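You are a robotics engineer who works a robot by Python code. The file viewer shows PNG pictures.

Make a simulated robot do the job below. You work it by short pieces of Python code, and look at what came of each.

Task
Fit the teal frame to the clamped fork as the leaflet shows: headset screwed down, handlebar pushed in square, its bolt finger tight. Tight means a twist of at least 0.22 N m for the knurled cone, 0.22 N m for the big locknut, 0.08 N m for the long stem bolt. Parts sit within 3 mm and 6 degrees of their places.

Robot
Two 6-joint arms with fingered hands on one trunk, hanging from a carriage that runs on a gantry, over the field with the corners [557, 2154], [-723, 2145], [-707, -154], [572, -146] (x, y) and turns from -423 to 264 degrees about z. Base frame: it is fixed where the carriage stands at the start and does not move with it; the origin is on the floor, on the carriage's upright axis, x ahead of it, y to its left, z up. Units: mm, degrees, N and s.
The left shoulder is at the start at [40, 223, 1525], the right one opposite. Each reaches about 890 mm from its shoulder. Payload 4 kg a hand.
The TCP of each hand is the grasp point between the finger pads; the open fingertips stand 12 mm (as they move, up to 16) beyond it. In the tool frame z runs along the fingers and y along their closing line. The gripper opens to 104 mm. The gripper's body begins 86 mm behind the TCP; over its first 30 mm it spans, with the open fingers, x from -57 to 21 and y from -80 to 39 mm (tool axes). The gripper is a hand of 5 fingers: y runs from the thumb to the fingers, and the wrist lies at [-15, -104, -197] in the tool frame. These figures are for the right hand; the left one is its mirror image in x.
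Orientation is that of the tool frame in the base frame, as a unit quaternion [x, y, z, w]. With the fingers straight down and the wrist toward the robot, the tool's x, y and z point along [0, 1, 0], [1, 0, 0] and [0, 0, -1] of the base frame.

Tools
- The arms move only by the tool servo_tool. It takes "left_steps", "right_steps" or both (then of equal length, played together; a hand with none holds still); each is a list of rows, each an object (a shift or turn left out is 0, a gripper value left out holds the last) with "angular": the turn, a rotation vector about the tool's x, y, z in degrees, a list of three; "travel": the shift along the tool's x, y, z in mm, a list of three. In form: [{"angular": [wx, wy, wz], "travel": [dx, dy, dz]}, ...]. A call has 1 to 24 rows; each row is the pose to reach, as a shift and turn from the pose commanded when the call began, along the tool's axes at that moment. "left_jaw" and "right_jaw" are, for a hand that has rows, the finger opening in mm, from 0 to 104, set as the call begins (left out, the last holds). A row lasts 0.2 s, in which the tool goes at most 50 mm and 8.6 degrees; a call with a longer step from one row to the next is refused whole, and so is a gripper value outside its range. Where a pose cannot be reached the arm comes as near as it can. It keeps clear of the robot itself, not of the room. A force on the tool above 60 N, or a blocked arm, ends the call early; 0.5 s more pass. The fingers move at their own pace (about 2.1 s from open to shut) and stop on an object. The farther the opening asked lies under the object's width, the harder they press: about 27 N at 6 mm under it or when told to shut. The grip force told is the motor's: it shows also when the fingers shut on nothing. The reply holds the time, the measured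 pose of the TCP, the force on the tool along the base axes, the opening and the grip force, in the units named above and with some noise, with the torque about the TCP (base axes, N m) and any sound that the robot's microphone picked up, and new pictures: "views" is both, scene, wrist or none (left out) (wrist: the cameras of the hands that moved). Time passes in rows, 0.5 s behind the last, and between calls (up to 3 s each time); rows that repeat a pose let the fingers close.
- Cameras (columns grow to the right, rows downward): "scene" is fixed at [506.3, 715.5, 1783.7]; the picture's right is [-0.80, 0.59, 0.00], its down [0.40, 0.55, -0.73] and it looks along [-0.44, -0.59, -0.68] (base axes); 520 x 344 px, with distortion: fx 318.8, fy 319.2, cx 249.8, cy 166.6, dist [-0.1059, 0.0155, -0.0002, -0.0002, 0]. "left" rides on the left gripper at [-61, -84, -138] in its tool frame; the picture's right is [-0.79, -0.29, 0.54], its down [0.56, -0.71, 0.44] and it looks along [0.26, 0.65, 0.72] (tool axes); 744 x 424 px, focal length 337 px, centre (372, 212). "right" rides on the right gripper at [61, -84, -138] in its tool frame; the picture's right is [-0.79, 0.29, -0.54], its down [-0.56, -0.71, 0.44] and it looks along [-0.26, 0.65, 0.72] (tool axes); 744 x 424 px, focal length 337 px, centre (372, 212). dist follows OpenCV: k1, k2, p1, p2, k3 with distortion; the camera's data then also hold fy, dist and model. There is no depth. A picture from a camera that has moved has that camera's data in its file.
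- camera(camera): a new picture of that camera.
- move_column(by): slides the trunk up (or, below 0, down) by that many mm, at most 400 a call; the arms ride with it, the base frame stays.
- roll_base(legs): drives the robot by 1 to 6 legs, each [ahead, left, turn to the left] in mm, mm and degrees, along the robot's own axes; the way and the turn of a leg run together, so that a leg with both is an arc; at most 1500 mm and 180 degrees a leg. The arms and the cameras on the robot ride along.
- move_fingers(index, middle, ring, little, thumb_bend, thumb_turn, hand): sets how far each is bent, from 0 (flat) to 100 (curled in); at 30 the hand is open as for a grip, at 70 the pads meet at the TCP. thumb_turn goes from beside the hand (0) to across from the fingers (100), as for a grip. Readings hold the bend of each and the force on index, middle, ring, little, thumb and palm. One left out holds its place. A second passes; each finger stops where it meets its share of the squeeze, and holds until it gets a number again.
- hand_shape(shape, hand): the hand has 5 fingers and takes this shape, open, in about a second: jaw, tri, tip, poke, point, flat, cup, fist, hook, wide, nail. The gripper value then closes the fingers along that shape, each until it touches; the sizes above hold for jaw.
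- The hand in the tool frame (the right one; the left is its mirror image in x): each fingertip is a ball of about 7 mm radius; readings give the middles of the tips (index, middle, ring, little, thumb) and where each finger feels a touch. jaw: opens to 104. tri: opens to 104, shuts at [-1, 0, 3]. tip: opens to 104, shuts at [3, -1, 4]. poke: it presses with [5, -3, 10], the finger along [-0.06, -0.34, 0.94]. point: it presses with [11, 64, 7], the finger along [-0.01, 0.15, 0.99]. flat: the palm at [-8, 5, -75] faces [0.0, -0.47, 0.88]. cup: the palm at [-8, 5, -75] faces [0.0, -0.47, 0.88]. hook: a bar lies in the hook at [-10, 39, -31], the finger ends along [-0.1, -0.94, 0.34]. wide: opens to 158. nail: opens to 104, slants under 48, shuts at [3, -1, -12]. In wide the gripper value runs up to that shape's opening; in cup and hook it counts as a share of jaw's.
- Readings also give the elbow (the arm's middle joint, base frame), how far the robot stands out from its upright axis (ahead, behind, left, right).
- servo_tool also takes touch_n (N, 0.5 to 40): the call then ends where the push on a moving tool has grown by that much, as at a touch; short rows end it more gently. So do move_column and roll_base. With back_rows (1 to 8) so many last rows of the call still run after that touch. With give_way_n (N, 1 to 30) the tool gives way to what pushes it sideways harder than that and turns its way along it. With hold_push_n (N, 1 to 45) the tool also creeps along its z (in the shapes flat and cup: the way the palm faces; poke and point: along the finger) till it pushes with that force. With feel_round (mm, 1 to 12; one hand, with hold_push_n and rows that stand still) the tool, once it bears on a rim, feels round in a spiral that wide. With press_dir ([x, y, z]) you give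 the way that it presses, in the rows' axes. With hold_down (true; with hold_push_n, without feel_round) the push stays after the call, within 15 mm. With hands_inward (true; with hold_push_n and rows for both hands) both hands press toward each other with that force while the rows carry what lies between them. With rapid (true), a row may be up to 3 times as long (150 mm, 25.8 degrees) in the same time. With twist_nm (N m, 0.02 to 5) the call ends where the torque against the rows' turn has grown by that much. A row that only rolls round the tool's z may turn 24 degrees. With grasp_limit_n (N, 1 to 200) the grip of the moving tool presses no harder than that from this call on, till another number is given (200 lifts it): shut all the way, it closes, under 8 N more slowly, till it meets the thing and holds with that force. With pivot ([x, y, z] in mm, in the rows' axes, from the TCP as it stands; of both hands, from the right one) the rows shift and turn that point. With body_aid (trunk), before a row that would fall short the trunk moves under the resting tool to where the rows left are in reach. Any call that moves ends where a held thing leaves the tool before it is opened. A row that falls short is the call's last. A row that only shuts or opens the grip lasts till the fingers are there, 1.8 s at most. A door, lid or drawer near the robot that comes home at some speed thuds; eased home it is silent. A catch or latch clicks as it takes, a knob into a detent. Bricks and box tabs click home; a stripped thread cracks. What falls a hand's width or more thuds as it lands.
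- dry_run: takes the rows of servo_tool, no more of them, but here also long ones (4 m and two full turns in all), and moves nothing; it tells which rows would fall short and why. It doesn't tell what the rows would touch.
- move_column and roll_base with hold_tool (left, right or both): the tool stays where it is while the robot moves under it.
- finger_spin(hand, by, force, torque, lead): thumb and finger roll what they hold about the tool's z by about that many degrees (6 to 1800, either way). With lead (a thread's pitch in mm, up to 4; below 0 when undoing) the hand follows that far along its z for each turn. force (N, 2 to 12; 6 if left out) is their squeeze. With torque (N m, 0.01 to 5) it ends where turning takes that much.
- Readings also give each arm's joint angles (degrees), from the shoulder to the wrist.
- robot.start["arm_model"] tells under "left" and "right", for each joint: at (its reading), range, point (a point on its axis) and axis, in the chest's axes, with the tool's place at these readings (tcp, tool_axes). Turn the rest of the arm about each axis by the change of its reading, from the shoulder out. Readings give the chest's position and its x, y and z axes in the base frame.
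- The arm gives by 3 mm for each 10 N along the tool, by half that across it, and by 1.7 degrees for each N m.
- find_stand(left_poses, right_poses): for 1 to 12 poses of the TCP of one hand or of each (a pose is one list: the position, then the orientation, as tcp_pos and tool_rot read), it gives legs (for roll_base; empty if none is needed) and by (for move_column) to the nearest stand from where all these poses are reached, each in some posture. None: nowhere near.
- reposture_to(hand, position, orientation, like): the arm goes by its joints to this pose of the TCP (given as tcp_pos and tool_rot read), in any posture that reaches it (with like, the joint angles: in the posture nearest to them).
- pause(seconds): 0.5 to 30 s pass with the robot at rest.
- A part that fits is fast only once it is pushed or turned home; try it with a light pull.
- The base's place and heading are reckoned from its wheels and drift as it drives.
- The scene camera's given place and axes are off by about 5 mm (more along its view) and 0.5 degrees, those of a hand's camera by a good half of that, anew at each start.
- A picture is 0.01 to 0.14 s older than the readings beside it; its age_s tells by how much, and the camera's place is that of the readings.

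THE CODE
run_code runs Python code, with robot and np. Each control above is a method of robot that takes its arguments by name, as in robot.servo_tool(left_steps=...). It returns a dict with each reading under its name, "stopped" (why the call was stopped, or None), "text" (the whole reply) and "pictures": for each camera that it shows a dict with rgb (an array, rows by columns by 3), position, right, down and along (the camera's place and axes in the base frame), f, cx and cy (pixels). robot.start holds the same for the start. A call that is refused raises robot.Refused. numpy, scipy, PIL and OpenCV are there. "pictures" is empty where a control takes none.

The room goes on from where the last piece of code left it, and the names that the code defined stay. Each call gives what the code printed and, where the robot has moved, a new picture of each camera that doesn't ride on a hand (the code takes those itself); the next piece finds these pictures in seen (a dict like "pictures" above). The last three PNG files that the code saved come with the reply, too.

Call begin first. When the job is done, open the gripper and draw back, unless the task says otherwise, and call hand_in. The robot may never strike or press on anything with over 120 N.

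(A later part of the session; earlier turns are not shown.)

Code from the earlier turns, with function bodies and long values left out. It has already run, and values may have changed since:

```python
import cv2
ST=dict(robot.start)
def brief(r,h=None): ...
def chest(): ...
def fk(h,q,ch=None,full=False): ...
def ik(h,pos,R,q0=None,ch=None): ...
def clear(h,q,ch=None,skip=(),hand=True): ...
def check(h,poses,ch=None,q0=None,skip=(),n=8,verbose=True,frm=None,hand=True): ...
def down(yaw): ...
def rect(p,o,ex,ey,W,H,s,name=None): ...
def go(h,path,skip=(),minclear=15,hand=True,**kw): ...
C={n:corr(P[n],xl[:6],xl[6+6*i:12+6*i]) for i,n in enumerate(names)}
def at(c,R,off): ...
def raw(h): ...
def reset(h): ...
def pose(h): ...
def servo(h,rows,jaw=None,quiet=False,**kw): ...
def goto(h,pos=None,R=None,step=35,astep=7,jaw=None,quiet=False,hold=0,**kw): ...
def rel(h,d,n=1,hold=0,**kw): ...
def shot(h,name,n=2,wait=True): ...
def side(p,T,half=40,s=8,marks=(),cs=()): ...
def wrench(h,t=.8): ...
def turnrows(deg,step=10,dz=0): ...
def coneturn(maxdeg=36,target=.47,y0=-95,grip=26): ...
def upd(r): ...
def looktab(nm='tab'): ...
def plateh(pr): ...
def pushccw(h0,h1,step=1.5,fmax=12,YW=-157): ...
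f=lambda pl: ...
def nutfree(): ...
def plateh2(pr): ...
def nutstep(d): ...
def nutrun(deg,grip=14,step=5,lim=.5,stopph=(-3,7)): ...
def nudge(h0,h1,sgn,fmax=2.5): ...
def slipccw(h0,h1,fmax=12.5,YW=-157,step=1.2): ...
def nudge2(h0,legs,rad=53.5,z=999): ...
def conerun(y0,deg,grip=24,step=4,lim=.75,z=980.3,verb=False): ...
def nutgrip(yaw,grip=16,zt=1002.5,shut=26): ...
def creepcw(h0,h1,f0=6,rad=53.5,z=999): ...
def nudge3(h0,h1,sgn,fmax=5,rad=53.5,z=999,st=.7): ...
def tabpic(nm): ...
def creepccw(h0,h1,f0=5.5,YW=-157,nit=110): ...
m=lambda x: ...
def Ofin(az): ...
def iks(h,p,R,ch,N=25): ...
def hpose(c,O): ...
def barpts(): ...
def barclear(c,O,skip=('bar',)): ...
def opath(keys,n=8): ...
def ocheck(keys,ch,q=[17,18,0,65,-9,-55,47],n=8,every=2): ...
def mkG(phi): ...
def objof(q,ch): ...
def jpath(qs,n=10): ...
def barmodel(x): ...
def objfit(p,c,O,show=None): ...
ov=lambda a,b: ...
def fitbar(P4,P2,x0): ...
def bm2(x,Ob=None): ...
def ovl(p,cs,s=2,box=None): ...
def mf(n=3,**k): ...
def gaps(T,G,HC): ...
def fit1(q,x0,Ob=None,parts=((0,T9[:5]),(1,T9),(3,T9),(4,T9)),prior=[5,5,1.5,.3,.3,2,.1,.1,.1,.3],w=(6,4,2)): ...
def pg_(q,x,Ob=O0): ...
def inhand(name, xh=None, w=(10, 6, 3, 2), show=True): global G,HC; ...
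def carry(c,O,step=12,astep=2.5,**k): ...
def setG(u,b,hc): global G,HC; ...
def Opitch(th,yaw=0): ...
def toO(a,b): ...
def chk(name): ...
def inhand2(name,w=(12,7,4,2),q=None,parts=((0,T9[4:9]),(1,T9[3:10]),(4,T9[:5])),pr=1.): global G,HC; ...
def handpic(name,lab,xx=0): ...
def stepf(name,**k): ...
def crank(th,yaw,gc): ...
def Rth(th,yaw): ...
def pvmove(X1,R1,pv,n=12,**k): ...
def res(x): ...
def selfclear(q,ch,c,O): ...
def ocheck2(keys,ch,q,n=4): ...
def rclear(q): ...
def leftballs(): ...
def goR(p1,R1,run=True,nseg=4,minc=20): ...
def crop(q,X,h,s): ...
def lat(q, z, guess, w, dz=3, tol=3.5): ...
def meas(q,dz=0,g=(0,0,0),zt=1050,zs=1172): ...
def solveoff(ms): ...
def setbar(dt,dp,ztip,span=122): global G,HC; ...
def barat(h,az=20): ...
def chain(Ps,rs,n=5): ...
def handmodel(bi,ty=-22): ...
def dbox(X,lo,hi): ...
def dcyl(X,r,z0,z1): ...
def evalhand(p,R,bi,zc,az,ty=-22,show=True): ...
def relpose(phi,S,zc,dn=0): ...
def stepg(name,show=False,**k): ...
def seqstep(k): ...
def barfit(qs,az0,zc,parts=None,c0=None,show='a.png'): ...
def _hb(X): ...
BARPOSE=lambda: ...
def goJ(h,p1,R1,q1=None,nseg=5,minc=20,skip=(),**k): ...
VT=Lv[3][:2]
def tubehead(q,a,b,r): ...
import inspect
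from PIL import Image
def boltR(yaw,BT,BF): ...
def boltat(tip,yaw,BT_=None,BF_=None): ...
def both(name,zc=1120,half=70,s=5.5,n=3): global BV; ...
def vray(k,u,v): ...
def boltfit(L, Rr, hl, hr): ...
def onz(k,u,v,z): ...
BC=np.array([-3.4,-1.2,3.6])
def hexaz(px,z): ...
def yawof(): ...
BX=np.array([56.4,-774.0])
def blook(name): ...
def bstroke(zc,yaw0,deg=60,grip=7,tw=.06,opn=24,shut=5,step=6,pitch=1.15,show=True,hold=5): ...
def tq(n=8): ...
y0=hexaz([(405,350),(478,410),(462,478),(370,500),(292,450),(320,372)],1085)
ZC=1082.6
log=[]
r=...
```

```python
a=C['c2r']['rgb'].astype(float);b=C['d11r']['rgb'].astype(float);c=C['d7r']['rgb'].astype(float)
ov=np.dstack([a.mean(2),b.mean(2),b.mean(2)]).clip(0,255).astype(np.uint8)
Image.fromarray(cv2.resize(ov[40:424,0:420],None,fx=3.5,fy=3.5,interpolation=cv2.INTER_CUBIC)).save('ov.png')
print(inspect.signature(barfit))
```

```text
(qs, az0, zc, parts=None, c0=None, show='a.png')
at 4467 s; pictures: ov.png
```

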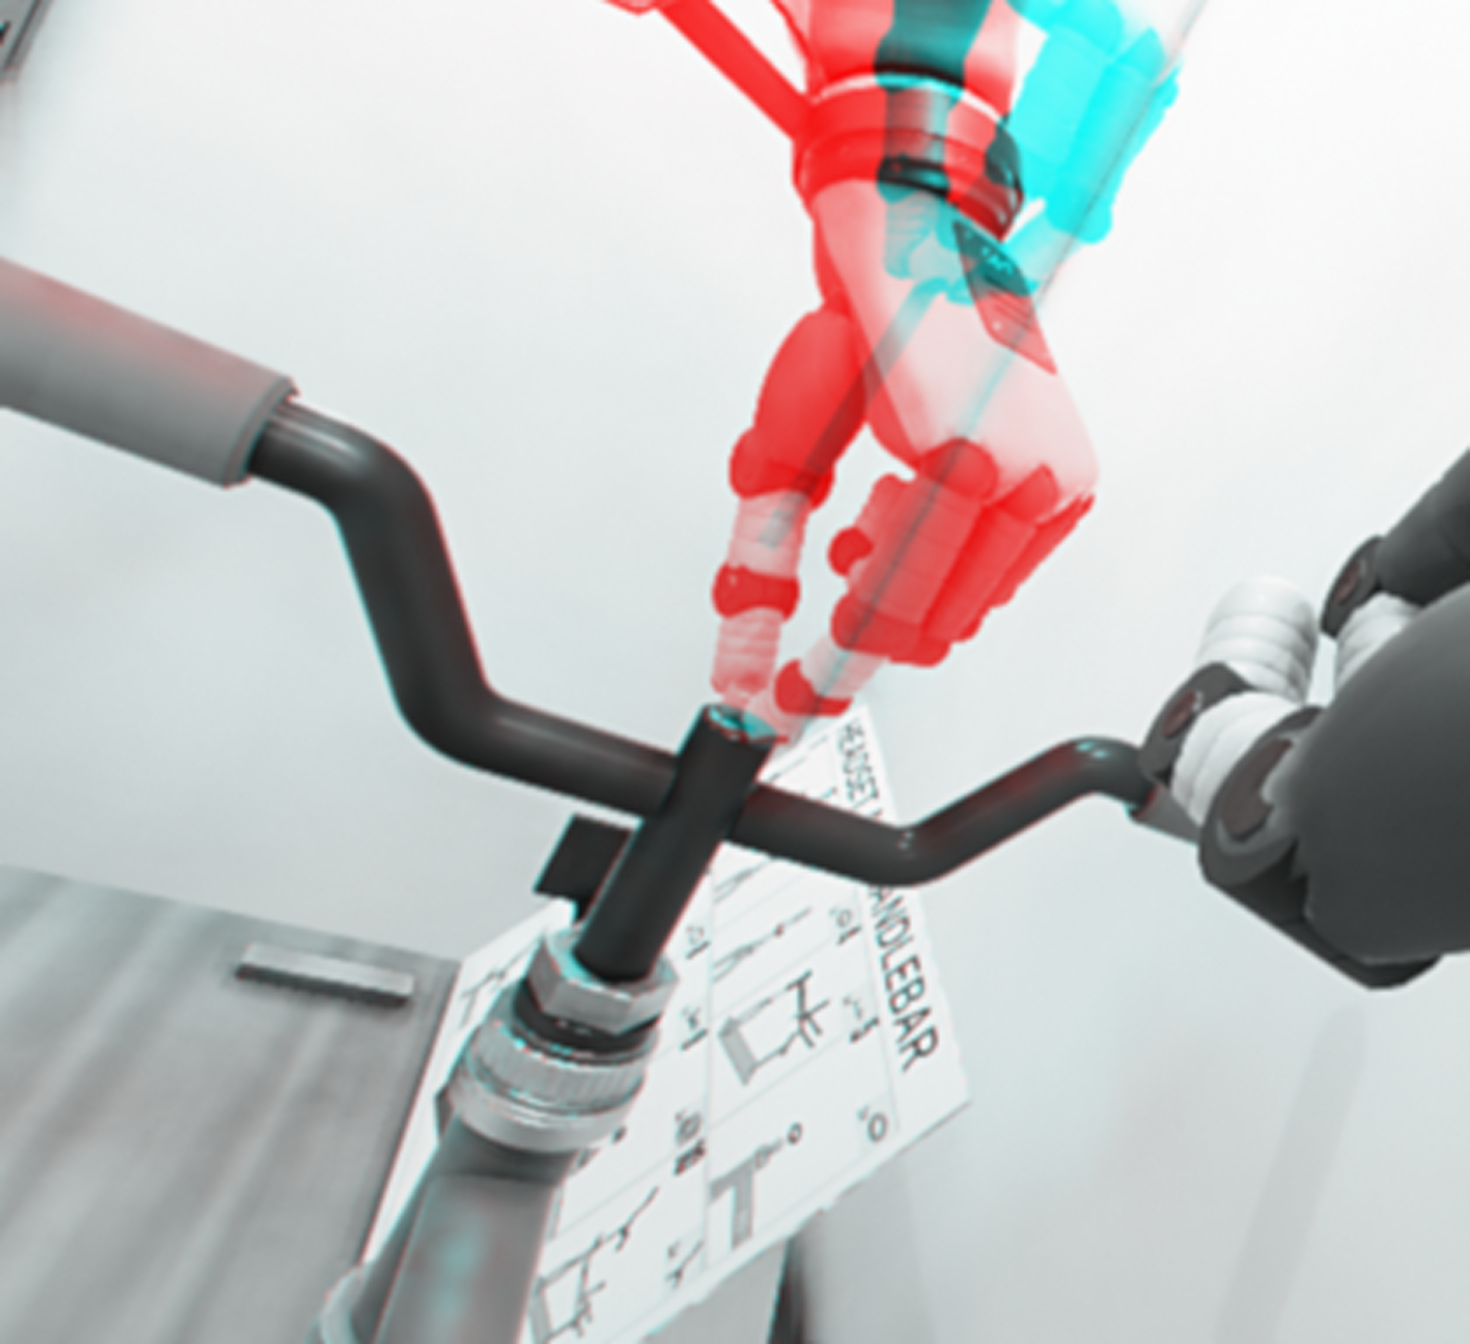

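```python
print(tq(8))
r=rel('left',[0,0,0],n=1,hold=2,jaw=24,quiet=True)
r=goto('left',*at([BX[0],BX[1],1090],down(-125),BC),quiet=True,hold=1,step=3,astep=4)
both('d12',zc=1090,half=30,s=13)
def toph(q,z=1085,h=12,s=25):
    return rect(q,np.array([BX[0]-h,BX[1]+h,z]),np.array([1.,0,0]),np.array([0,-1.,0]),2*h,2*h,s)
def enh(im): 
    im=im.astype(float);lo,hi=np.percentile(im,[20,97]);return ((im-lo)/(hi-lo)*255).clip(0,255).astype(np.uint8)
Image.fromarray(np.hstack([enh(toph(C['d9'])),enh(toph(C['d12']))])).save('hex.png')
```

```text
(np.float64(0.11647384041278117), np.float64(0.005229125165837971), array([1.6, 2. , 0.1]))
[0.0, 0.0, 0.1, 0.0, 0.0, 0.0] [[-7.0, 6.6, 4.1], None, None, None, [0.2, -6.9, 2.0]] pose [  57.58 -776.55 1093.72] [  56.9 -776.4 1093.5]
at 4475 s; pictures: scene, d12.png, hex.png
```

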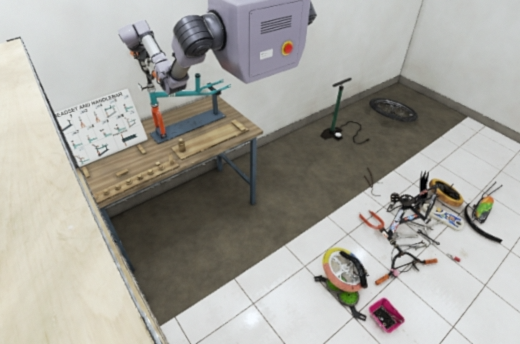

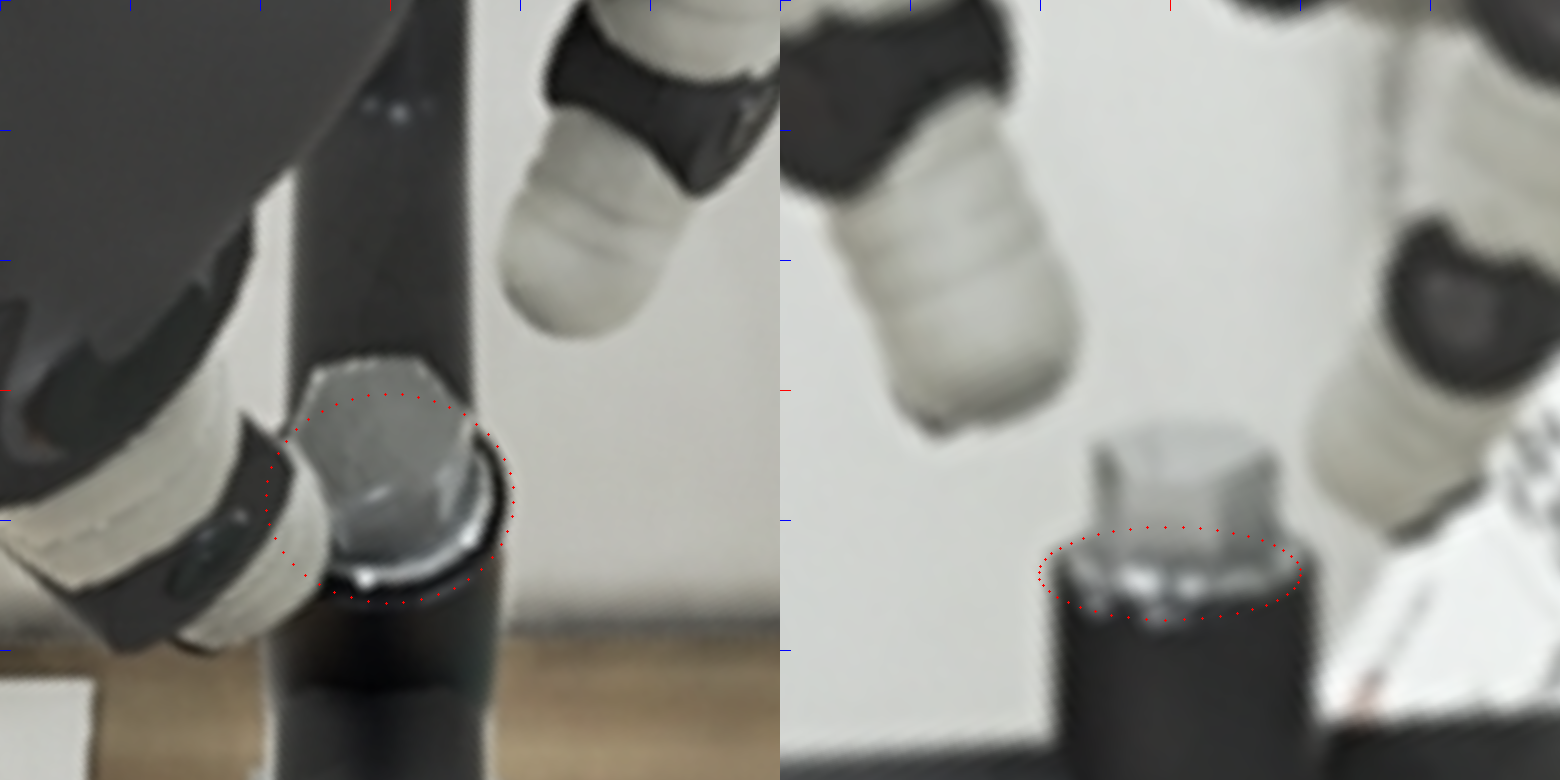

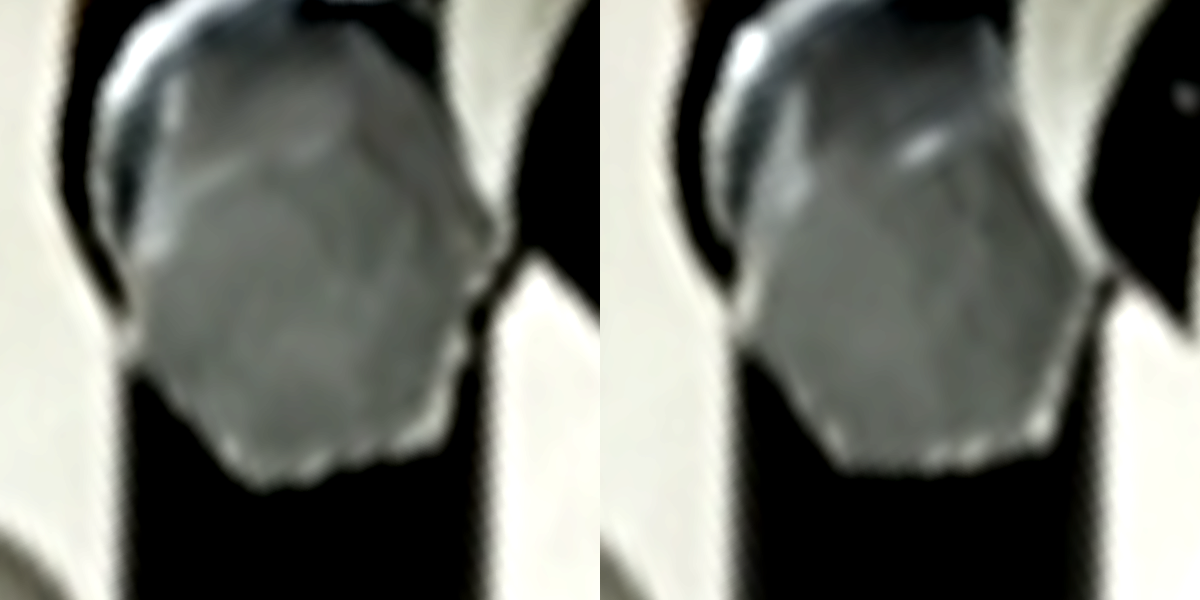

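```python
y0=-128
r=goto('left',*at([BX[0]+.4,BX[1]-.2,1083.0],down(y0),BC),quiet=True,hold=1,step=2,astep=3,touch_n=4)
print(raw('left')[0])
r=rel('left',[0,0,0],n=1,hold=6,jaw=4,grasp_limit_n=17)
print(r.get('left_touch'))
print(tq(4))
for k in range(9):
    r=servo('left',turnrows(3,1.5),pivot=BC.tolist(),quiet=True)
    t1=r['left_wrist_torque'][2]
    t,e,F=tq(3);log.append(t)
    print(round(yawof(),1),t1,round(t,3),round(e,3),F,ST['left_finger forces'][0],ST['left_finger forces'][4],ST['left_finger_gap'],ST.get('left_touch')[0],ST.get('left_touch')[4])
    if t>.15 or r['stopped']: break
print(tq(6))
both('d13',zc=1090,half=30,s=13)
```

```text
[  57.2 -776.7 1087.4]
t 4479.4 stopped: None
  left [57.0, -776.4, 1087.9] [0.945, -0.326, 0.001, 0.001] F [-0.7, 0.8, 1.5] T [0.0, -0.03, 0.06] gap 9.4 gf 16.7 ff [13.6, 0.0, 0.1, 0.1, 14.5, 0.0] J [38.5, -0.1, 0.0, 82.8, 21.6, -90.6, -32.0]
   est [  58.36 -777.1  1086.8 ]
[[-5.4, 4.9, 3.7], None, None, None, [0.8, -7.7, 3.8]]
(np.float64(0.07385351054299948), np.float64(0.008926785535678564), array([-0.4,  1.4,  1.4]))
-131.0 0.07 0.068 0.012 [-0.2  1.2  2.6] 15.5 15.7 9.3 [-6.4, 5.1, 4.8] [-0.7, -7.0, 3.6]
-134.0 0.08 0.083 0.012 [0.5 2.7 3.1] 14.2 16.7 9.4 [-5.6, 4.5, 4.2] [-0.3, -7.8, 3.9]
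-137.0 0.12 0.115 0.005 [-0.6  2.3  3.7] 15.3 16.9 8.9 [-5.0, 5.0, 4.3] [0.2, -8.0, 4.0]
-140.0 0.14 0.142 0.003 [0.5 2.9 3.5] 14.4 17.2 9.1 [-5.9, 4.9, 4.4] [0.5, -8.0, 4.4]
-143.0 0.15 -0.017 0.005 [-3.8 -6.3  4.9] 0.0 10.1 5.9 None [-0.1, -1.3, 3.7]
-146.0 0.0 0.001 0.01 [-2.8 -6.6  5.9] 0.1 10.5 5.7 None [-0.4, 0.1, 3.7]
-149.0 0.01 -0.039 0.005 [-3.  -6.5  6.3] 0.0 9.6 5.7 None [0.6, -2.8, 4.4]
-152.0 -0.01 -0.016 0.016 [-3.2 -8.   5.4] 7.2 9.6 5.7 [-3.8, 2.4, 4.8] [-0.7, -2.2, 5.3]
-155.0 -0.01 -0.018 0.009 [-3.9 -9.5  4.3] 7.3 9.1 5.6 [-4.8, 1.8, 3.7] [0.1, -3.1, 5.0]
(np.float64(-0.015564970459109324), np.float64(0.006419011115717414), array([-3.8, -9.5,  4.2]))
[7.4, 0.0, 0.1, 0.1, 9.2, 0.1] [[-5.0, 2.0, 4.6], None, None, None, [0.0, -3.0, 4.3]] pose [  55.89 -779.43 1088.69] [  54.8 -781.3 1090. ]
at 4505 s; pictures: scene, d13.png
```

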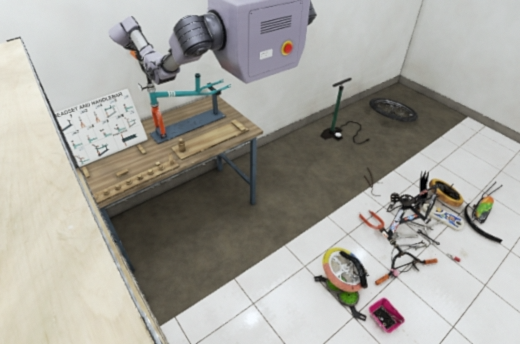

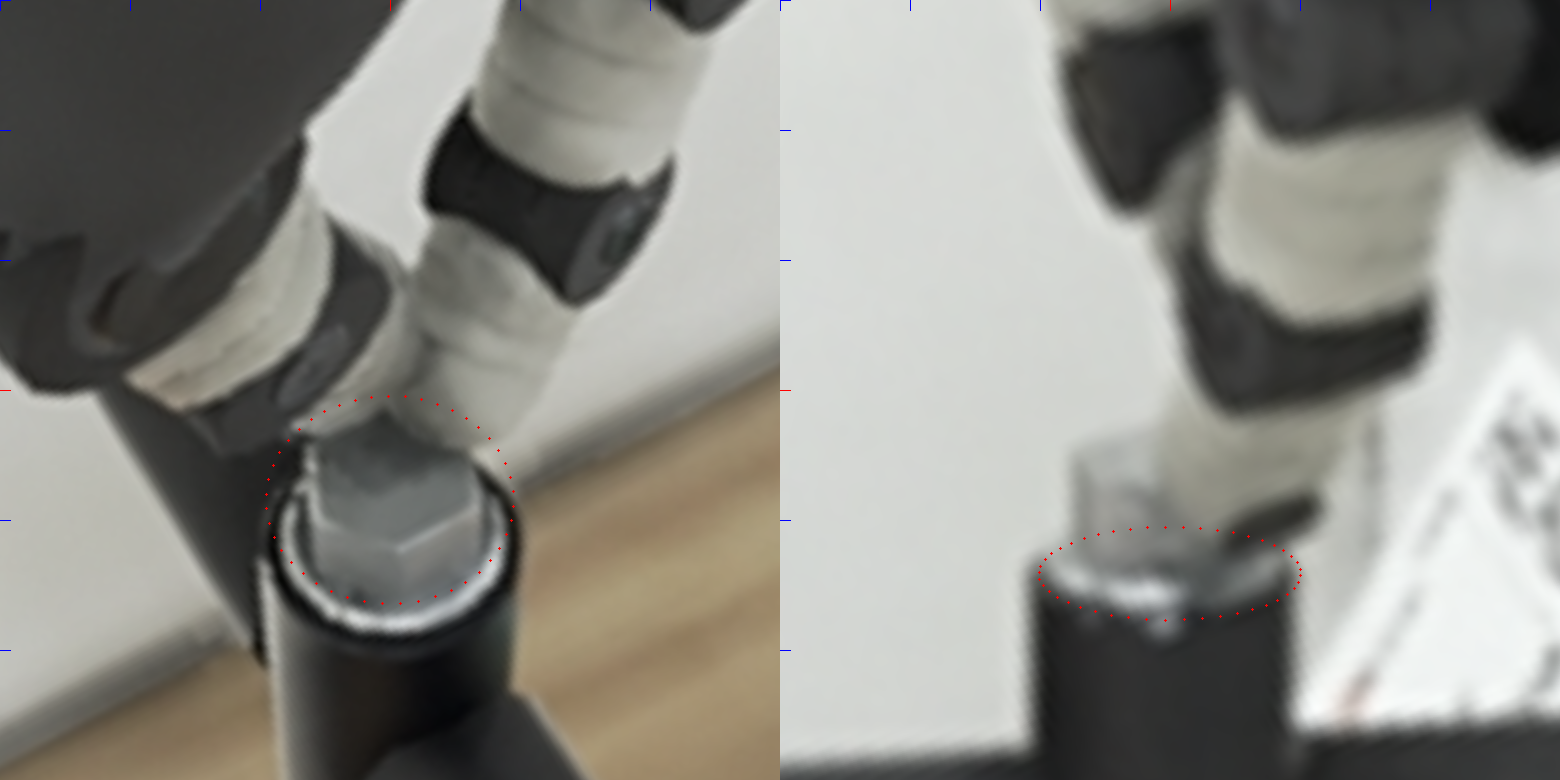

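```python
reset('left')
r=rel('left',[-2,-5,4],n=3,hold=1)
r=rel('left',[0,0,14],n=3,hold=1,jaw=24)
r=goto('left',*at([BX[0],BX[1],1100],down(-125),BC),quiet=True,hold=1,step=3,astep=5)
r=goto('left',*at([BX[0],BX[1],1091],down(-125),BC),quiet=True,hold=1,step=3,astep=4,touch_n=3)
both('d14',zc=1090,half=30,s=13)
Image.fromarray(np.hstack([enh(toph(C['d12'])),enh(toph(C['d14']))])).save('hex.png')
a=C['c2r']['rgb'].astype(float);b=C['d14r']['rgb'].astype(float)
ov=np.dstack([a.mean(2),b.mean(2),b.mean(2)]).clip(0,255).astype(np.uint8)
Image.fromarray(cv2.resize(ov[40:424,0:420],None,fx=3.,fy=3.,interpolation=cv2.INTER_CUBIC)).save('ov.png')
```

```text
t 4505.5 stopped: None
  left [53.9, -784.2, 1091.1] [0.843, -0.537, -0.001, 0.001] F [-1.7, -2.2, 1.8] T [-0.02, 0.01, 0.03] gap 5.6 gf 5.1 ff [0.0, 0.0, 0.1, 0.0, 0.0, 0.0] J [47.6, 3.2, 0.0, 68.2, 36.3, -97.5, -56.3]
   est [  52.8 -786.3 1094. ]
t 4506.6 stopped: None
  left [55.9, -784.8, 1105.0] [0.844, -0.537, 0.0, 0.0] F [0.0, 0.3, -0.2] T [0.02, -0.02, -0.02] gap 23.7 gf 0.0 ff [0.0, 0.1, 0.0, 0.0, 0.0, 0.0] J [48.2, 3.3, 0.0, 69.6, 36.4, -99.3, -55.0]
   est [  54.58 -785.44 1106.28]
[0.0, 0.1, 0.0, 0.0, 0.0, 0.0] [[-5.0, 2.0, 4.6], None, None, None, [0.0, -3.0, 4.3]] pose [  58.32 -775.92 1094.5 ] [  57.6 -776.1 1093.9]
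at 4510 s; pictures: scene, d14.png, hex.png, ov.png
```

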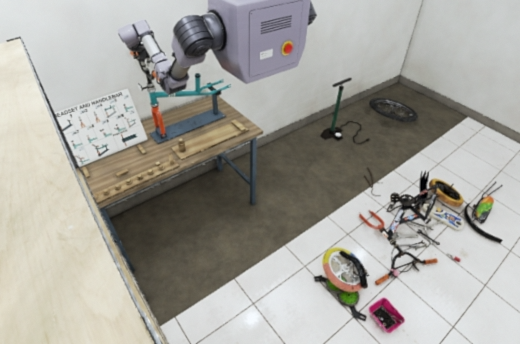

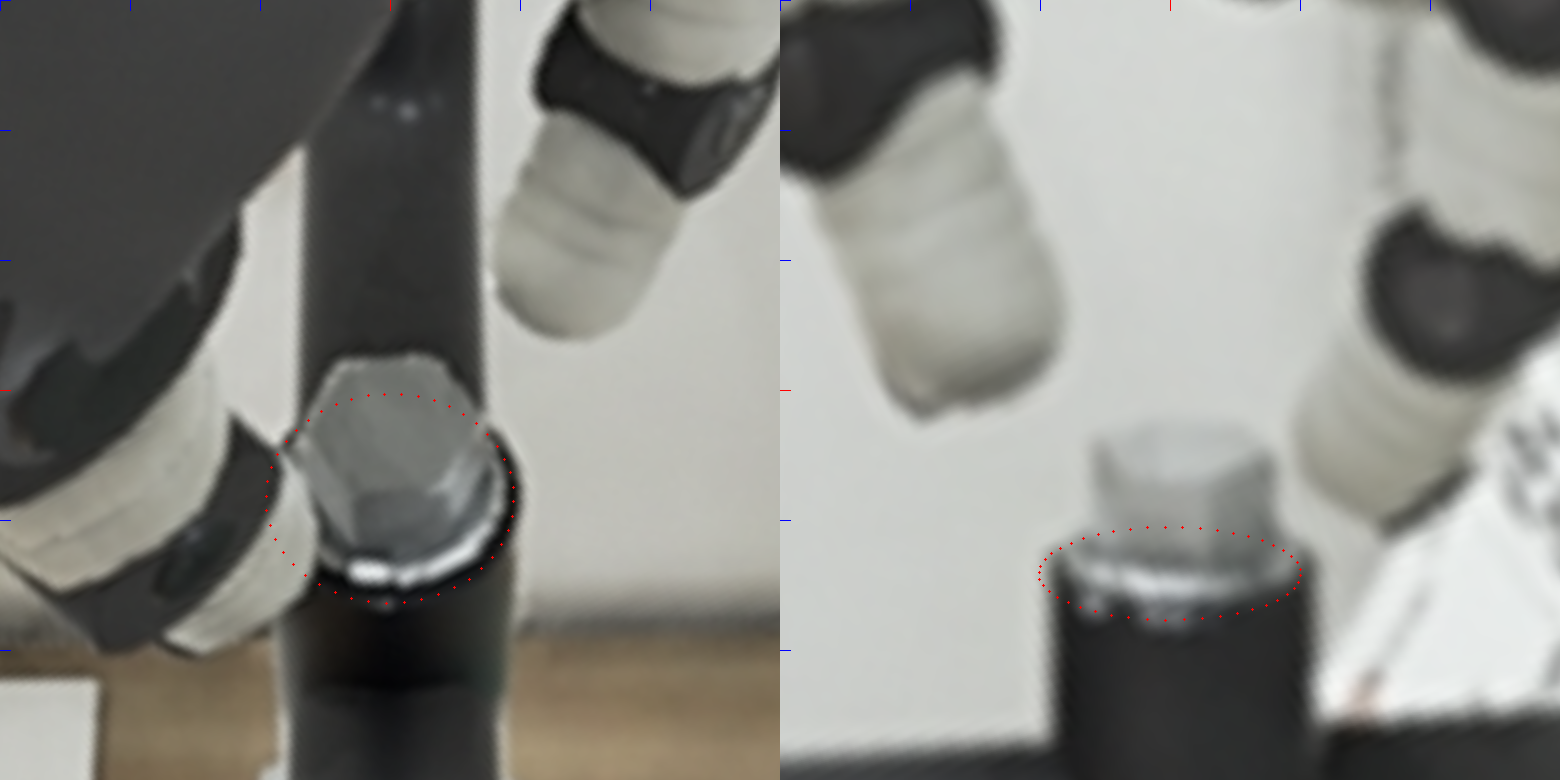

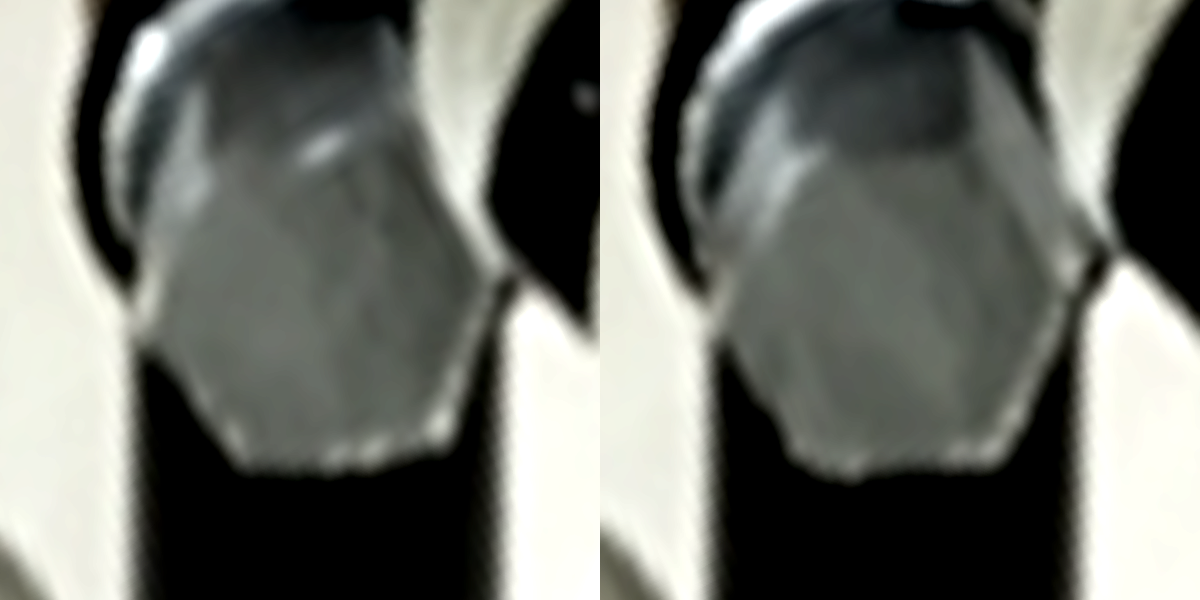

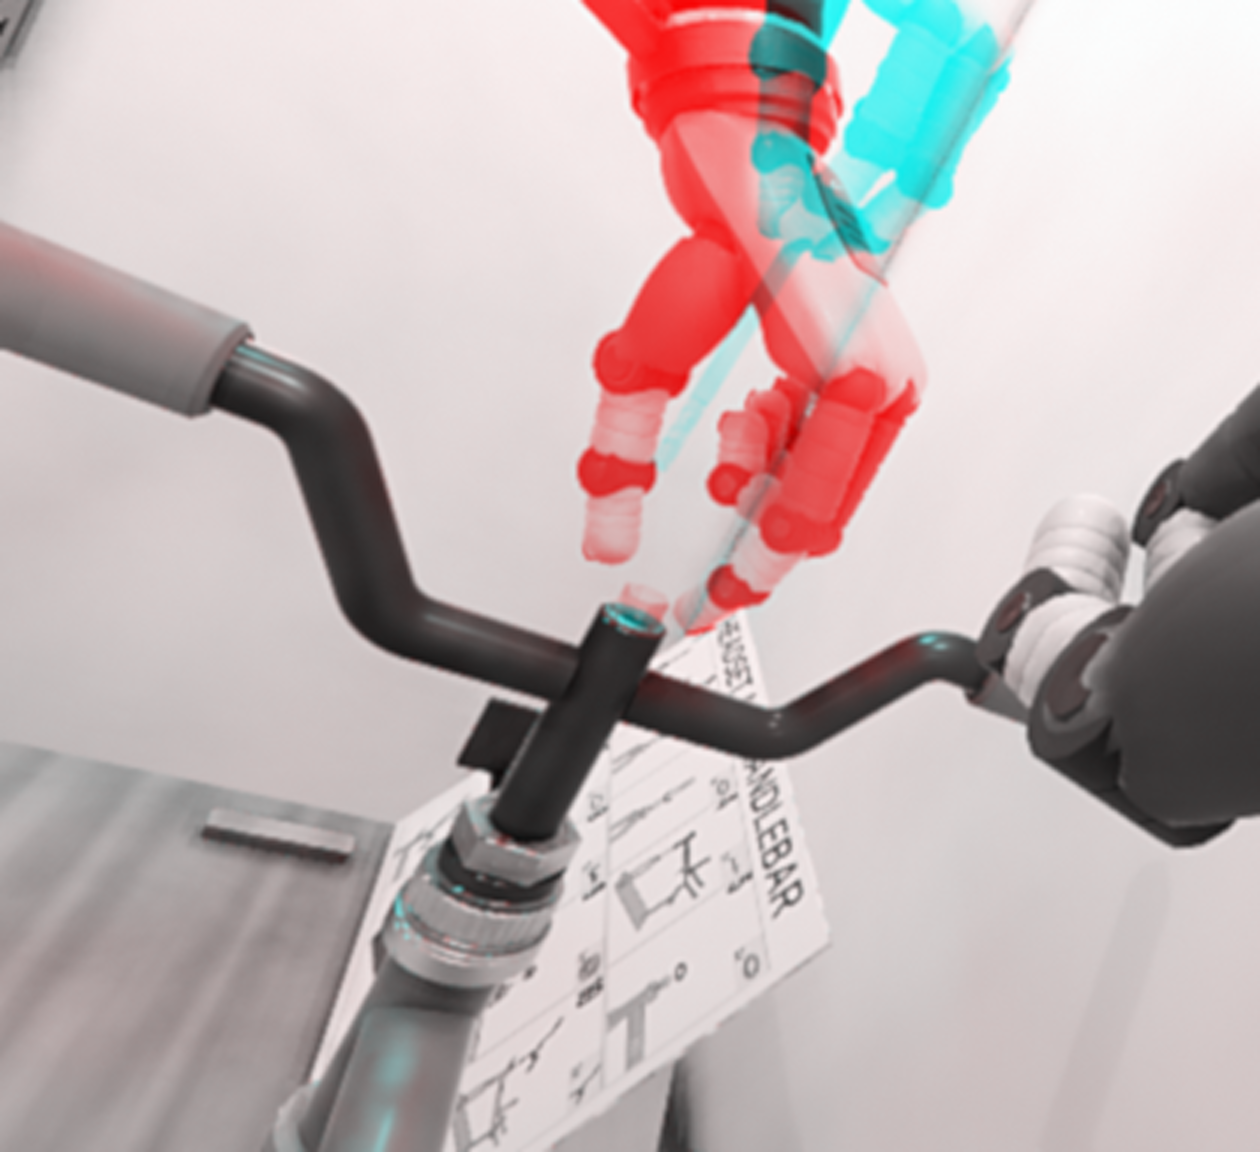

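```python
r=rel('left',[0,0,60],n=5,hold=0,quiet=True)
r=go('left',[at([70,-774,1200],down(-125),BC)],skip=('bolt',),step=15)
print(VT)
q0=np.array(ST['left_joint angles']);q1,e=ik('left',*VT,[66,-2,0,61,-3,-106,-15],chest());print(q1,e)
path=[fk('left',q_,chest()) for q_ in jpath([q0,q1],5)]
check('left',path,skip=('bolt',));print([p_[0].round() for p_ in path], pose('right')[0])
```

```text
check left err 0.0 margin 11 dq 3 clear (80, 'hb', 'f0') q [  48.    1.    0.   89.   22. -104.  -24.]
t 4512.0 stopped: None
  left [71.9, -776.4, 1203.6] [0.953, -0.302, 0.0, 0.0] F [0.0, 0.8, 0.6] T [-0.01, -0.02, 0.03] gap 23.3 gf 0.0 ff [0.0, 0.0, 0.1, 0.0, 0.1, 0.1] J [47.8, 1.3, 0.0, 88.9, 22.2, -104.1, -24.3]
(array([ 123.97, -809.55, 1251.47]), array([[ 0.96, -0.2 ,  0.18],
       [-0.24, -0.94,  0.25],
       [ 0.12, -0.29, -0.95]]))
[  65.5    -1.83    0.     61.55   -3.03 -105.81  -15.17] 4.117680213936998e-12
check left err 0.0 margin 9 dq 3 clear (88, 'hb', 'upper') q [  66.   -2.    0.   62.   -3. -106.  -15.]
[array([  83., -788., 1210.]), array([  94., -796., 1218.]), array([ 105., -803., 1227.]), array([ 115., -807., 1238.]), array([ 124., -810., 1251.])] [-129.99 -814.09 1153.9 ]
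at 4512 s; pictures: scene
```

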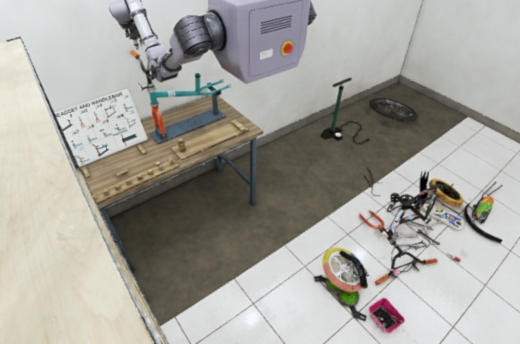

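```python
r=goJ('left',*VT,q1=[66,-2,0,61,-3,-106,-15],skip=('bolt',))
q=shot('left','e1',n=3);qr=shot('right','e1r',n=3,wait=False)
Image.fromarray(np.vstack([q['rgb'],qr['rgb']])).resize((1116,1272),Image.BICUBIC).save('e1.png')
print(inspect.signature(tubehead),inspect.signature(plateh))
try: print(barfit([(q,(0,1,2,3,4))],0,1051))
except Exception as ex: print('barfit',ex)
```

```text
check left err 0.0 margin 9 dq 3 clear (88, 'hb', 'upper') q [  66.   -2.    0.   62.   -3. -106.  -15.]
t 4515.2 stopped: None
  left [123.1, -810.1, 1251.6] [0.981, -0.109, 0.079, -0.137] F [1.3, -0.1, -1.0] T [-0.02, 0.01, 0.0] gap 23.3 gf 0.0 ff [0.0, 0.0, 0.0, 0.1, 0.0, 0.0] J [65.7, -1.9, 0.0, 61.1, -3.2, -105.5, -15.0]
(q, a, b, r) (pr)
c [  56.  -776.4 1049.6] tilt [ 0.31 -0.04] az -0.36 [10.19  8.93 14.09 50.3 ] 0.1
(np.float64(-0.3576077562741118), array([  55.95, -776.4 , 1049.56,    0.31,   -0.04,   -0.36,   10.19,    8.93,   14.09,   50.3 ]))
at 4516 s; pictures: scene, e1.png, a.png
```

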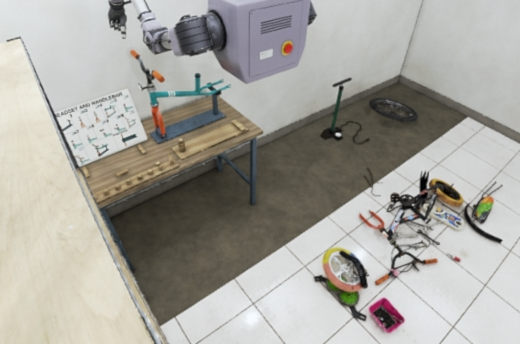

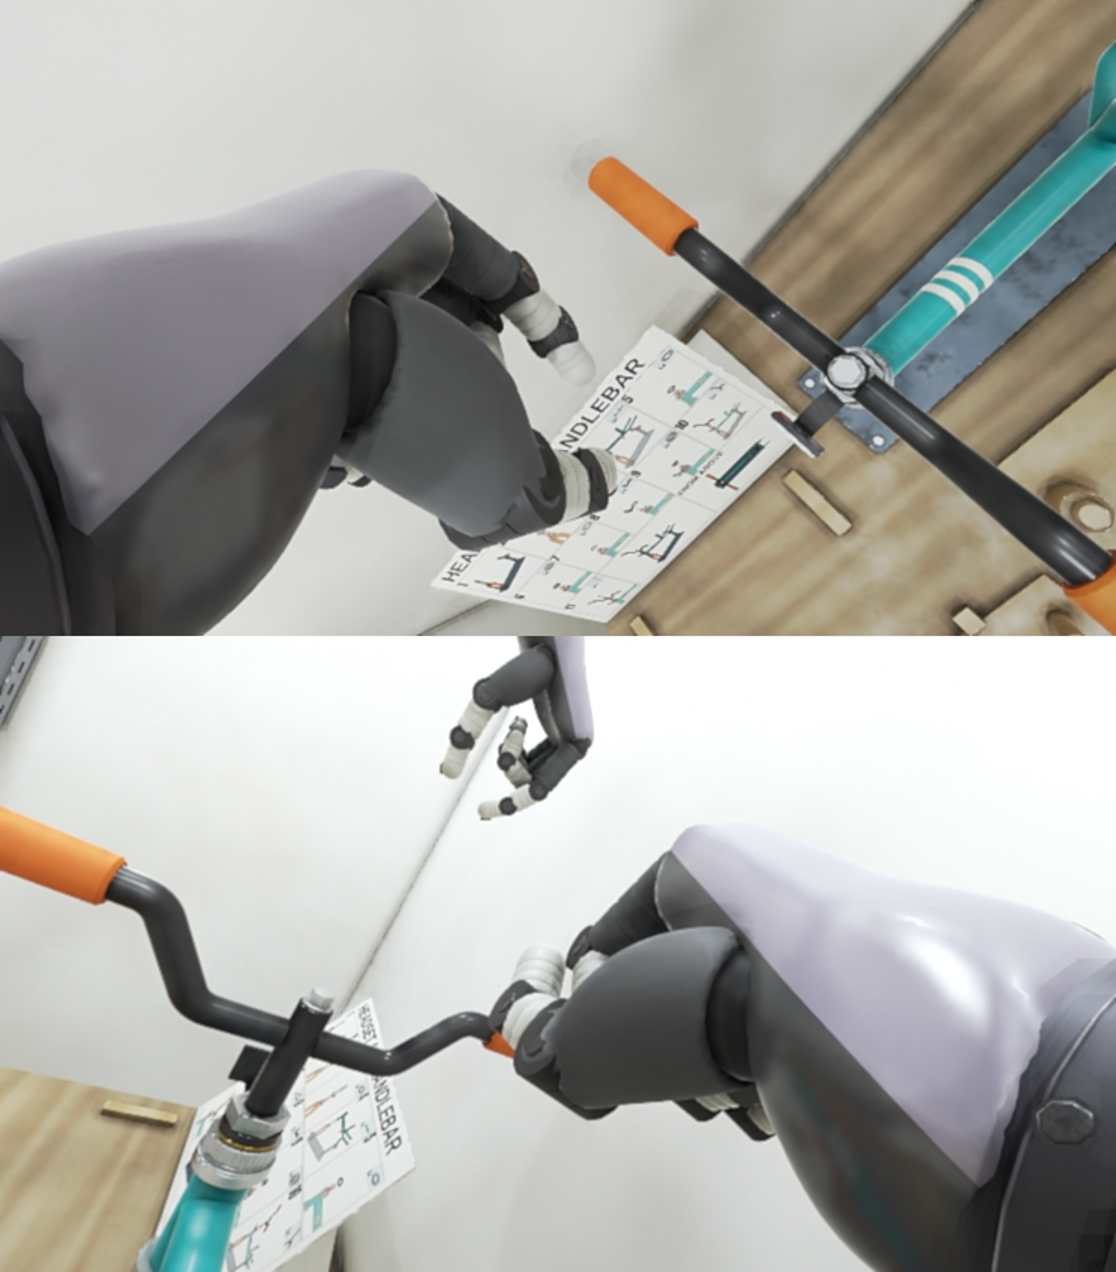

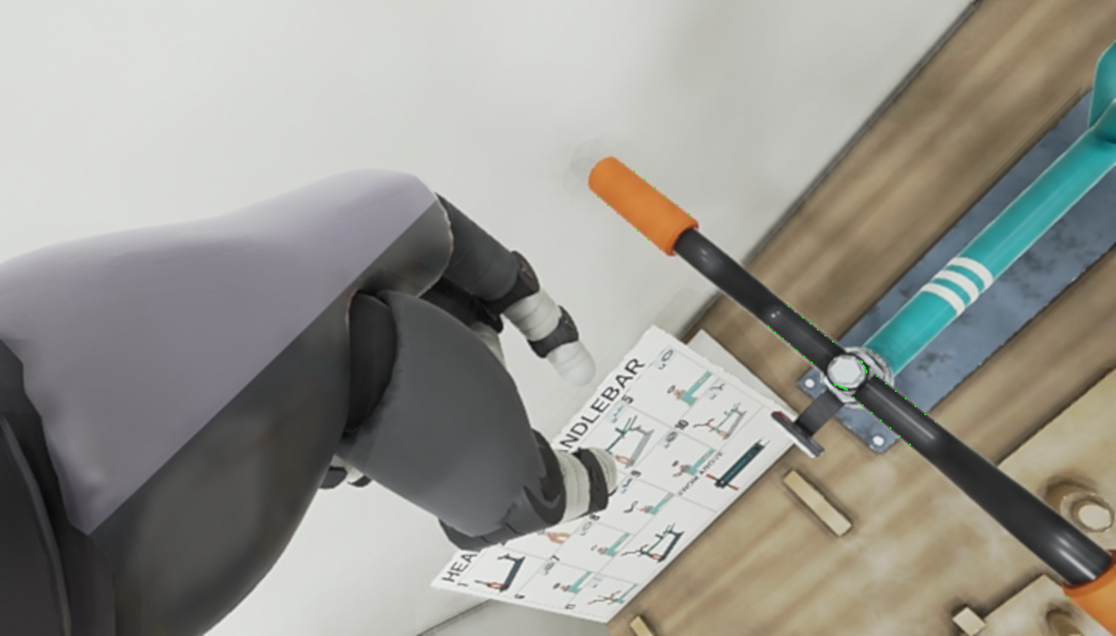

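```python
q=C['e1']
im=rect(q,np.array([56.3-110,-774.1+60,988.]),np.array([1.,0,0]),np.array([0,-1.,0]),190,120,6).copy()
cv2.line(im,(0,360),(im.shape[1],360),(255,0,0),1)
im2=side(C['e1r'],np.array([57.4,-773.4,1020]),72,5)
H=im.shape[0];im2=cv2.resize(im2[:,120:600],(int(480*H/720),H))
Image.fromarray(np.hstack([im,im2])).resize((1590,int(H*1590/(im.shape[1]+im2.shape[1])))).save('e2.png')
```

```text
at 4516 s; pictures: e2.png
```

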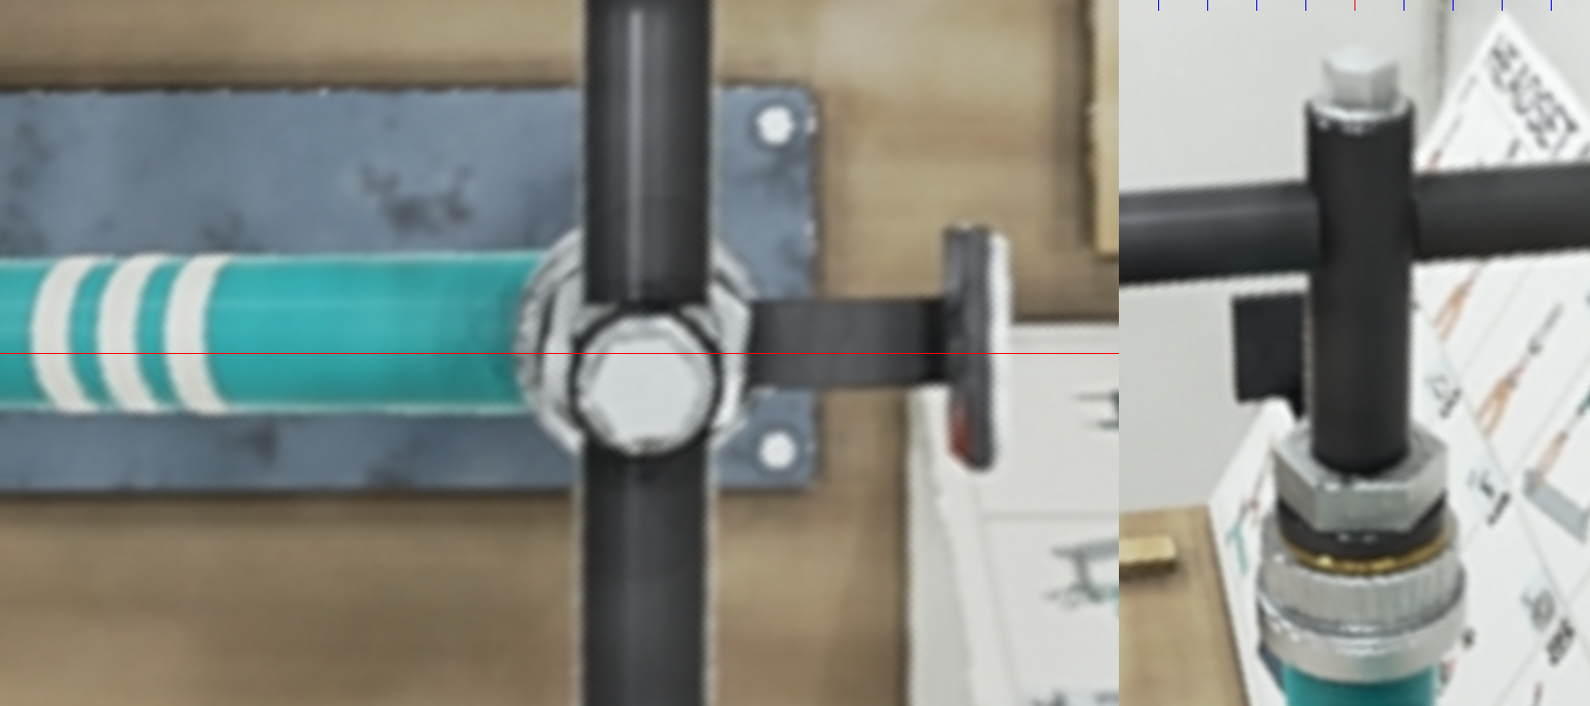

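```python
pr,Rr1=C['c1r']['tool']
r=goR(pr,Rr1,minc=50)
pathL=[((200,-770,1230),down(-130)),((250,-660,1180),down(-135)),((230,-520,1130),down(-135)),((170,-420,1080),down(-130))]
q0=np.array(ST['left_joint angles']);q1,e=ik('left',np.array(pathL[0][0],float),pathL[0][1],q0,chest());print(q1,e)
check('left',pathL,skip=('bolt',))
for k in range(1,5): check('left',pathL[:k],skip=('bolt',))
```

```text
goR [ -6.  -1.   0. 137.  50. -67.  21.] (143, 'frame', 'f3') left 195
check right err 0.0 margin 7 dq 11 clear (143, 'frame', 'f3') q [ -6.  -1.   0. 137.  50. -67.  21.]
t 4519.8 stopped: None
  right [-226.0, -577.2, 1171.6] [0.851, 0.09, 0.501, 0.129] F [0.6, -0.7, -0.8] T [-0.01, -0.01, -0.01] gap 0.0 gf 0.1 ff [0.0, 0.1, 0.0, 0.1, 0.0, 0.0] J [-5.8, -0.8, 0.0, 136.6, 50.3, -67.3, 20.6]
[  51.91   20.55    0.     82.95   43.4  -105.11  -30.21] 3.712103345487238e-13
check left err 48.6 margin 0 dq 35 clear (31, 'shelf', 'upper') q [-44.  77.   0. 144.  32. -41.  23.]
check left err 0.0 margin 7 dq 17 clear (117, 'hb', 'upper') q [  52.   21.    0.   83.   43. -105.  -30.]
check left err 0.0 margin 7 dq 17 clear (117, 'hb', 'upper') q [ 28.  44.   0. 105.  70. -95. -25.]
check left err 30.4 margin 7 dq 35 clear (31, 'shelf', 'upper') q [-17.  89.   0. 128.  85. -44. -10.]
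check left err 48.6 margin 0 dq 35 clear (31, 'shelf', 'upper') q [-44.  77.   0. 144.  32. -41.  23.]
at 4520 s; pictures: scene
```

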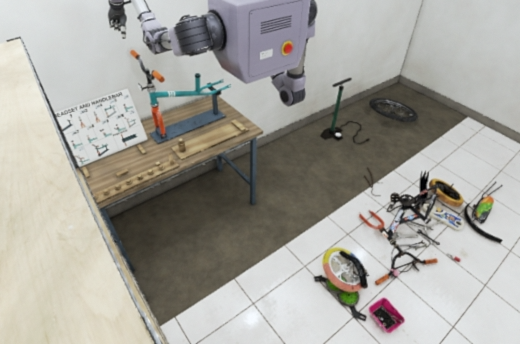

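```python
pathL=[((200,-770,1230),down(-130)),((250,-660,1180),down(-135)),((245,-610,1090),down(-135)),((215,-540,980),down(-135))]
r=go('left',pathL,skip=('bolt',),minclear=50,step=20,astep=4)
r=upd(robot.hand_shape(shape='jaw',hand='left'))
r=upd(robot.hand_shape(shape='jaw',hand='right'))
brief(r)
for h in ('left','right'): print(h,clear(h,np.array(ST[h+'_joint angles']),chest(),('bolt',)))
q=shot('left','f1',n=3);qr=shot('right','f1r',n=3,wait=False)
Image.fromarray(np.vstack([q['rgb'],qr['rgb']])).resize((1116,1272),Image.BICUBIC).save('f1.png')
sc=robot.camera(camera='scene')['pictures']['scene']['rgb']
Image.fromarray(sc[20:240,50:290]).resize((1200,1100),Image.BICUBIC).save('sc.png')
```

```text
check left err 0.0 margin 7 dq 17 clear (109, 'shelf', 'upper') q [-12.  46.   0. 116.  62. -64. -30.]
t 4527.4 stopped: None
  left [215.3, -540.1, 981.9] [0.923, -0.385, 0.001, 0.0] F [0.2, 0.3, 0.4] T [0.02, 0.04, 0.01] gap 23.4 gf 0.0 ff [0.1, 0.0, 0.1, 0.0, 0.1, 0.0] J [-11.4, 45.8, 0.0, 116.3, 62.6, -64.3, -29.6]
t 4529.3 stopped: None
  left [214.4, -539.9, 981.6] [0.923, -0.385, 0.0, 0.0] F [-0.7, -0.3, -0.5] T [-0.01, 0.02, 0.01] gap 96.8 gf 0.1 ff [0.0, 0.0, 0.1, 0.0, 0.1, 0.1] J [-11.3, 45.6, 0.0, 116.3, 62.4, -64.5, -29.6]
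  right [-227.1, -576.8, 1172.0] [0.851, 0.089, 0.501, 0.13] F [0.4, 0.0, 0.5] T [-0.02, -0.03, 0.0] gap 91.7 gf 0.1 ff [0.0, 0.0, 0.0, 0.1, 0.0, 0.0] J [-5.8, -0.8, 0.0, 136.6, 50.2, -67.3, 20.6]
left (111, 'hb', 'f0')
right (216, 'frame', 'f3')
at 4533 s; pictures: scene, f1.png, sc.png
```

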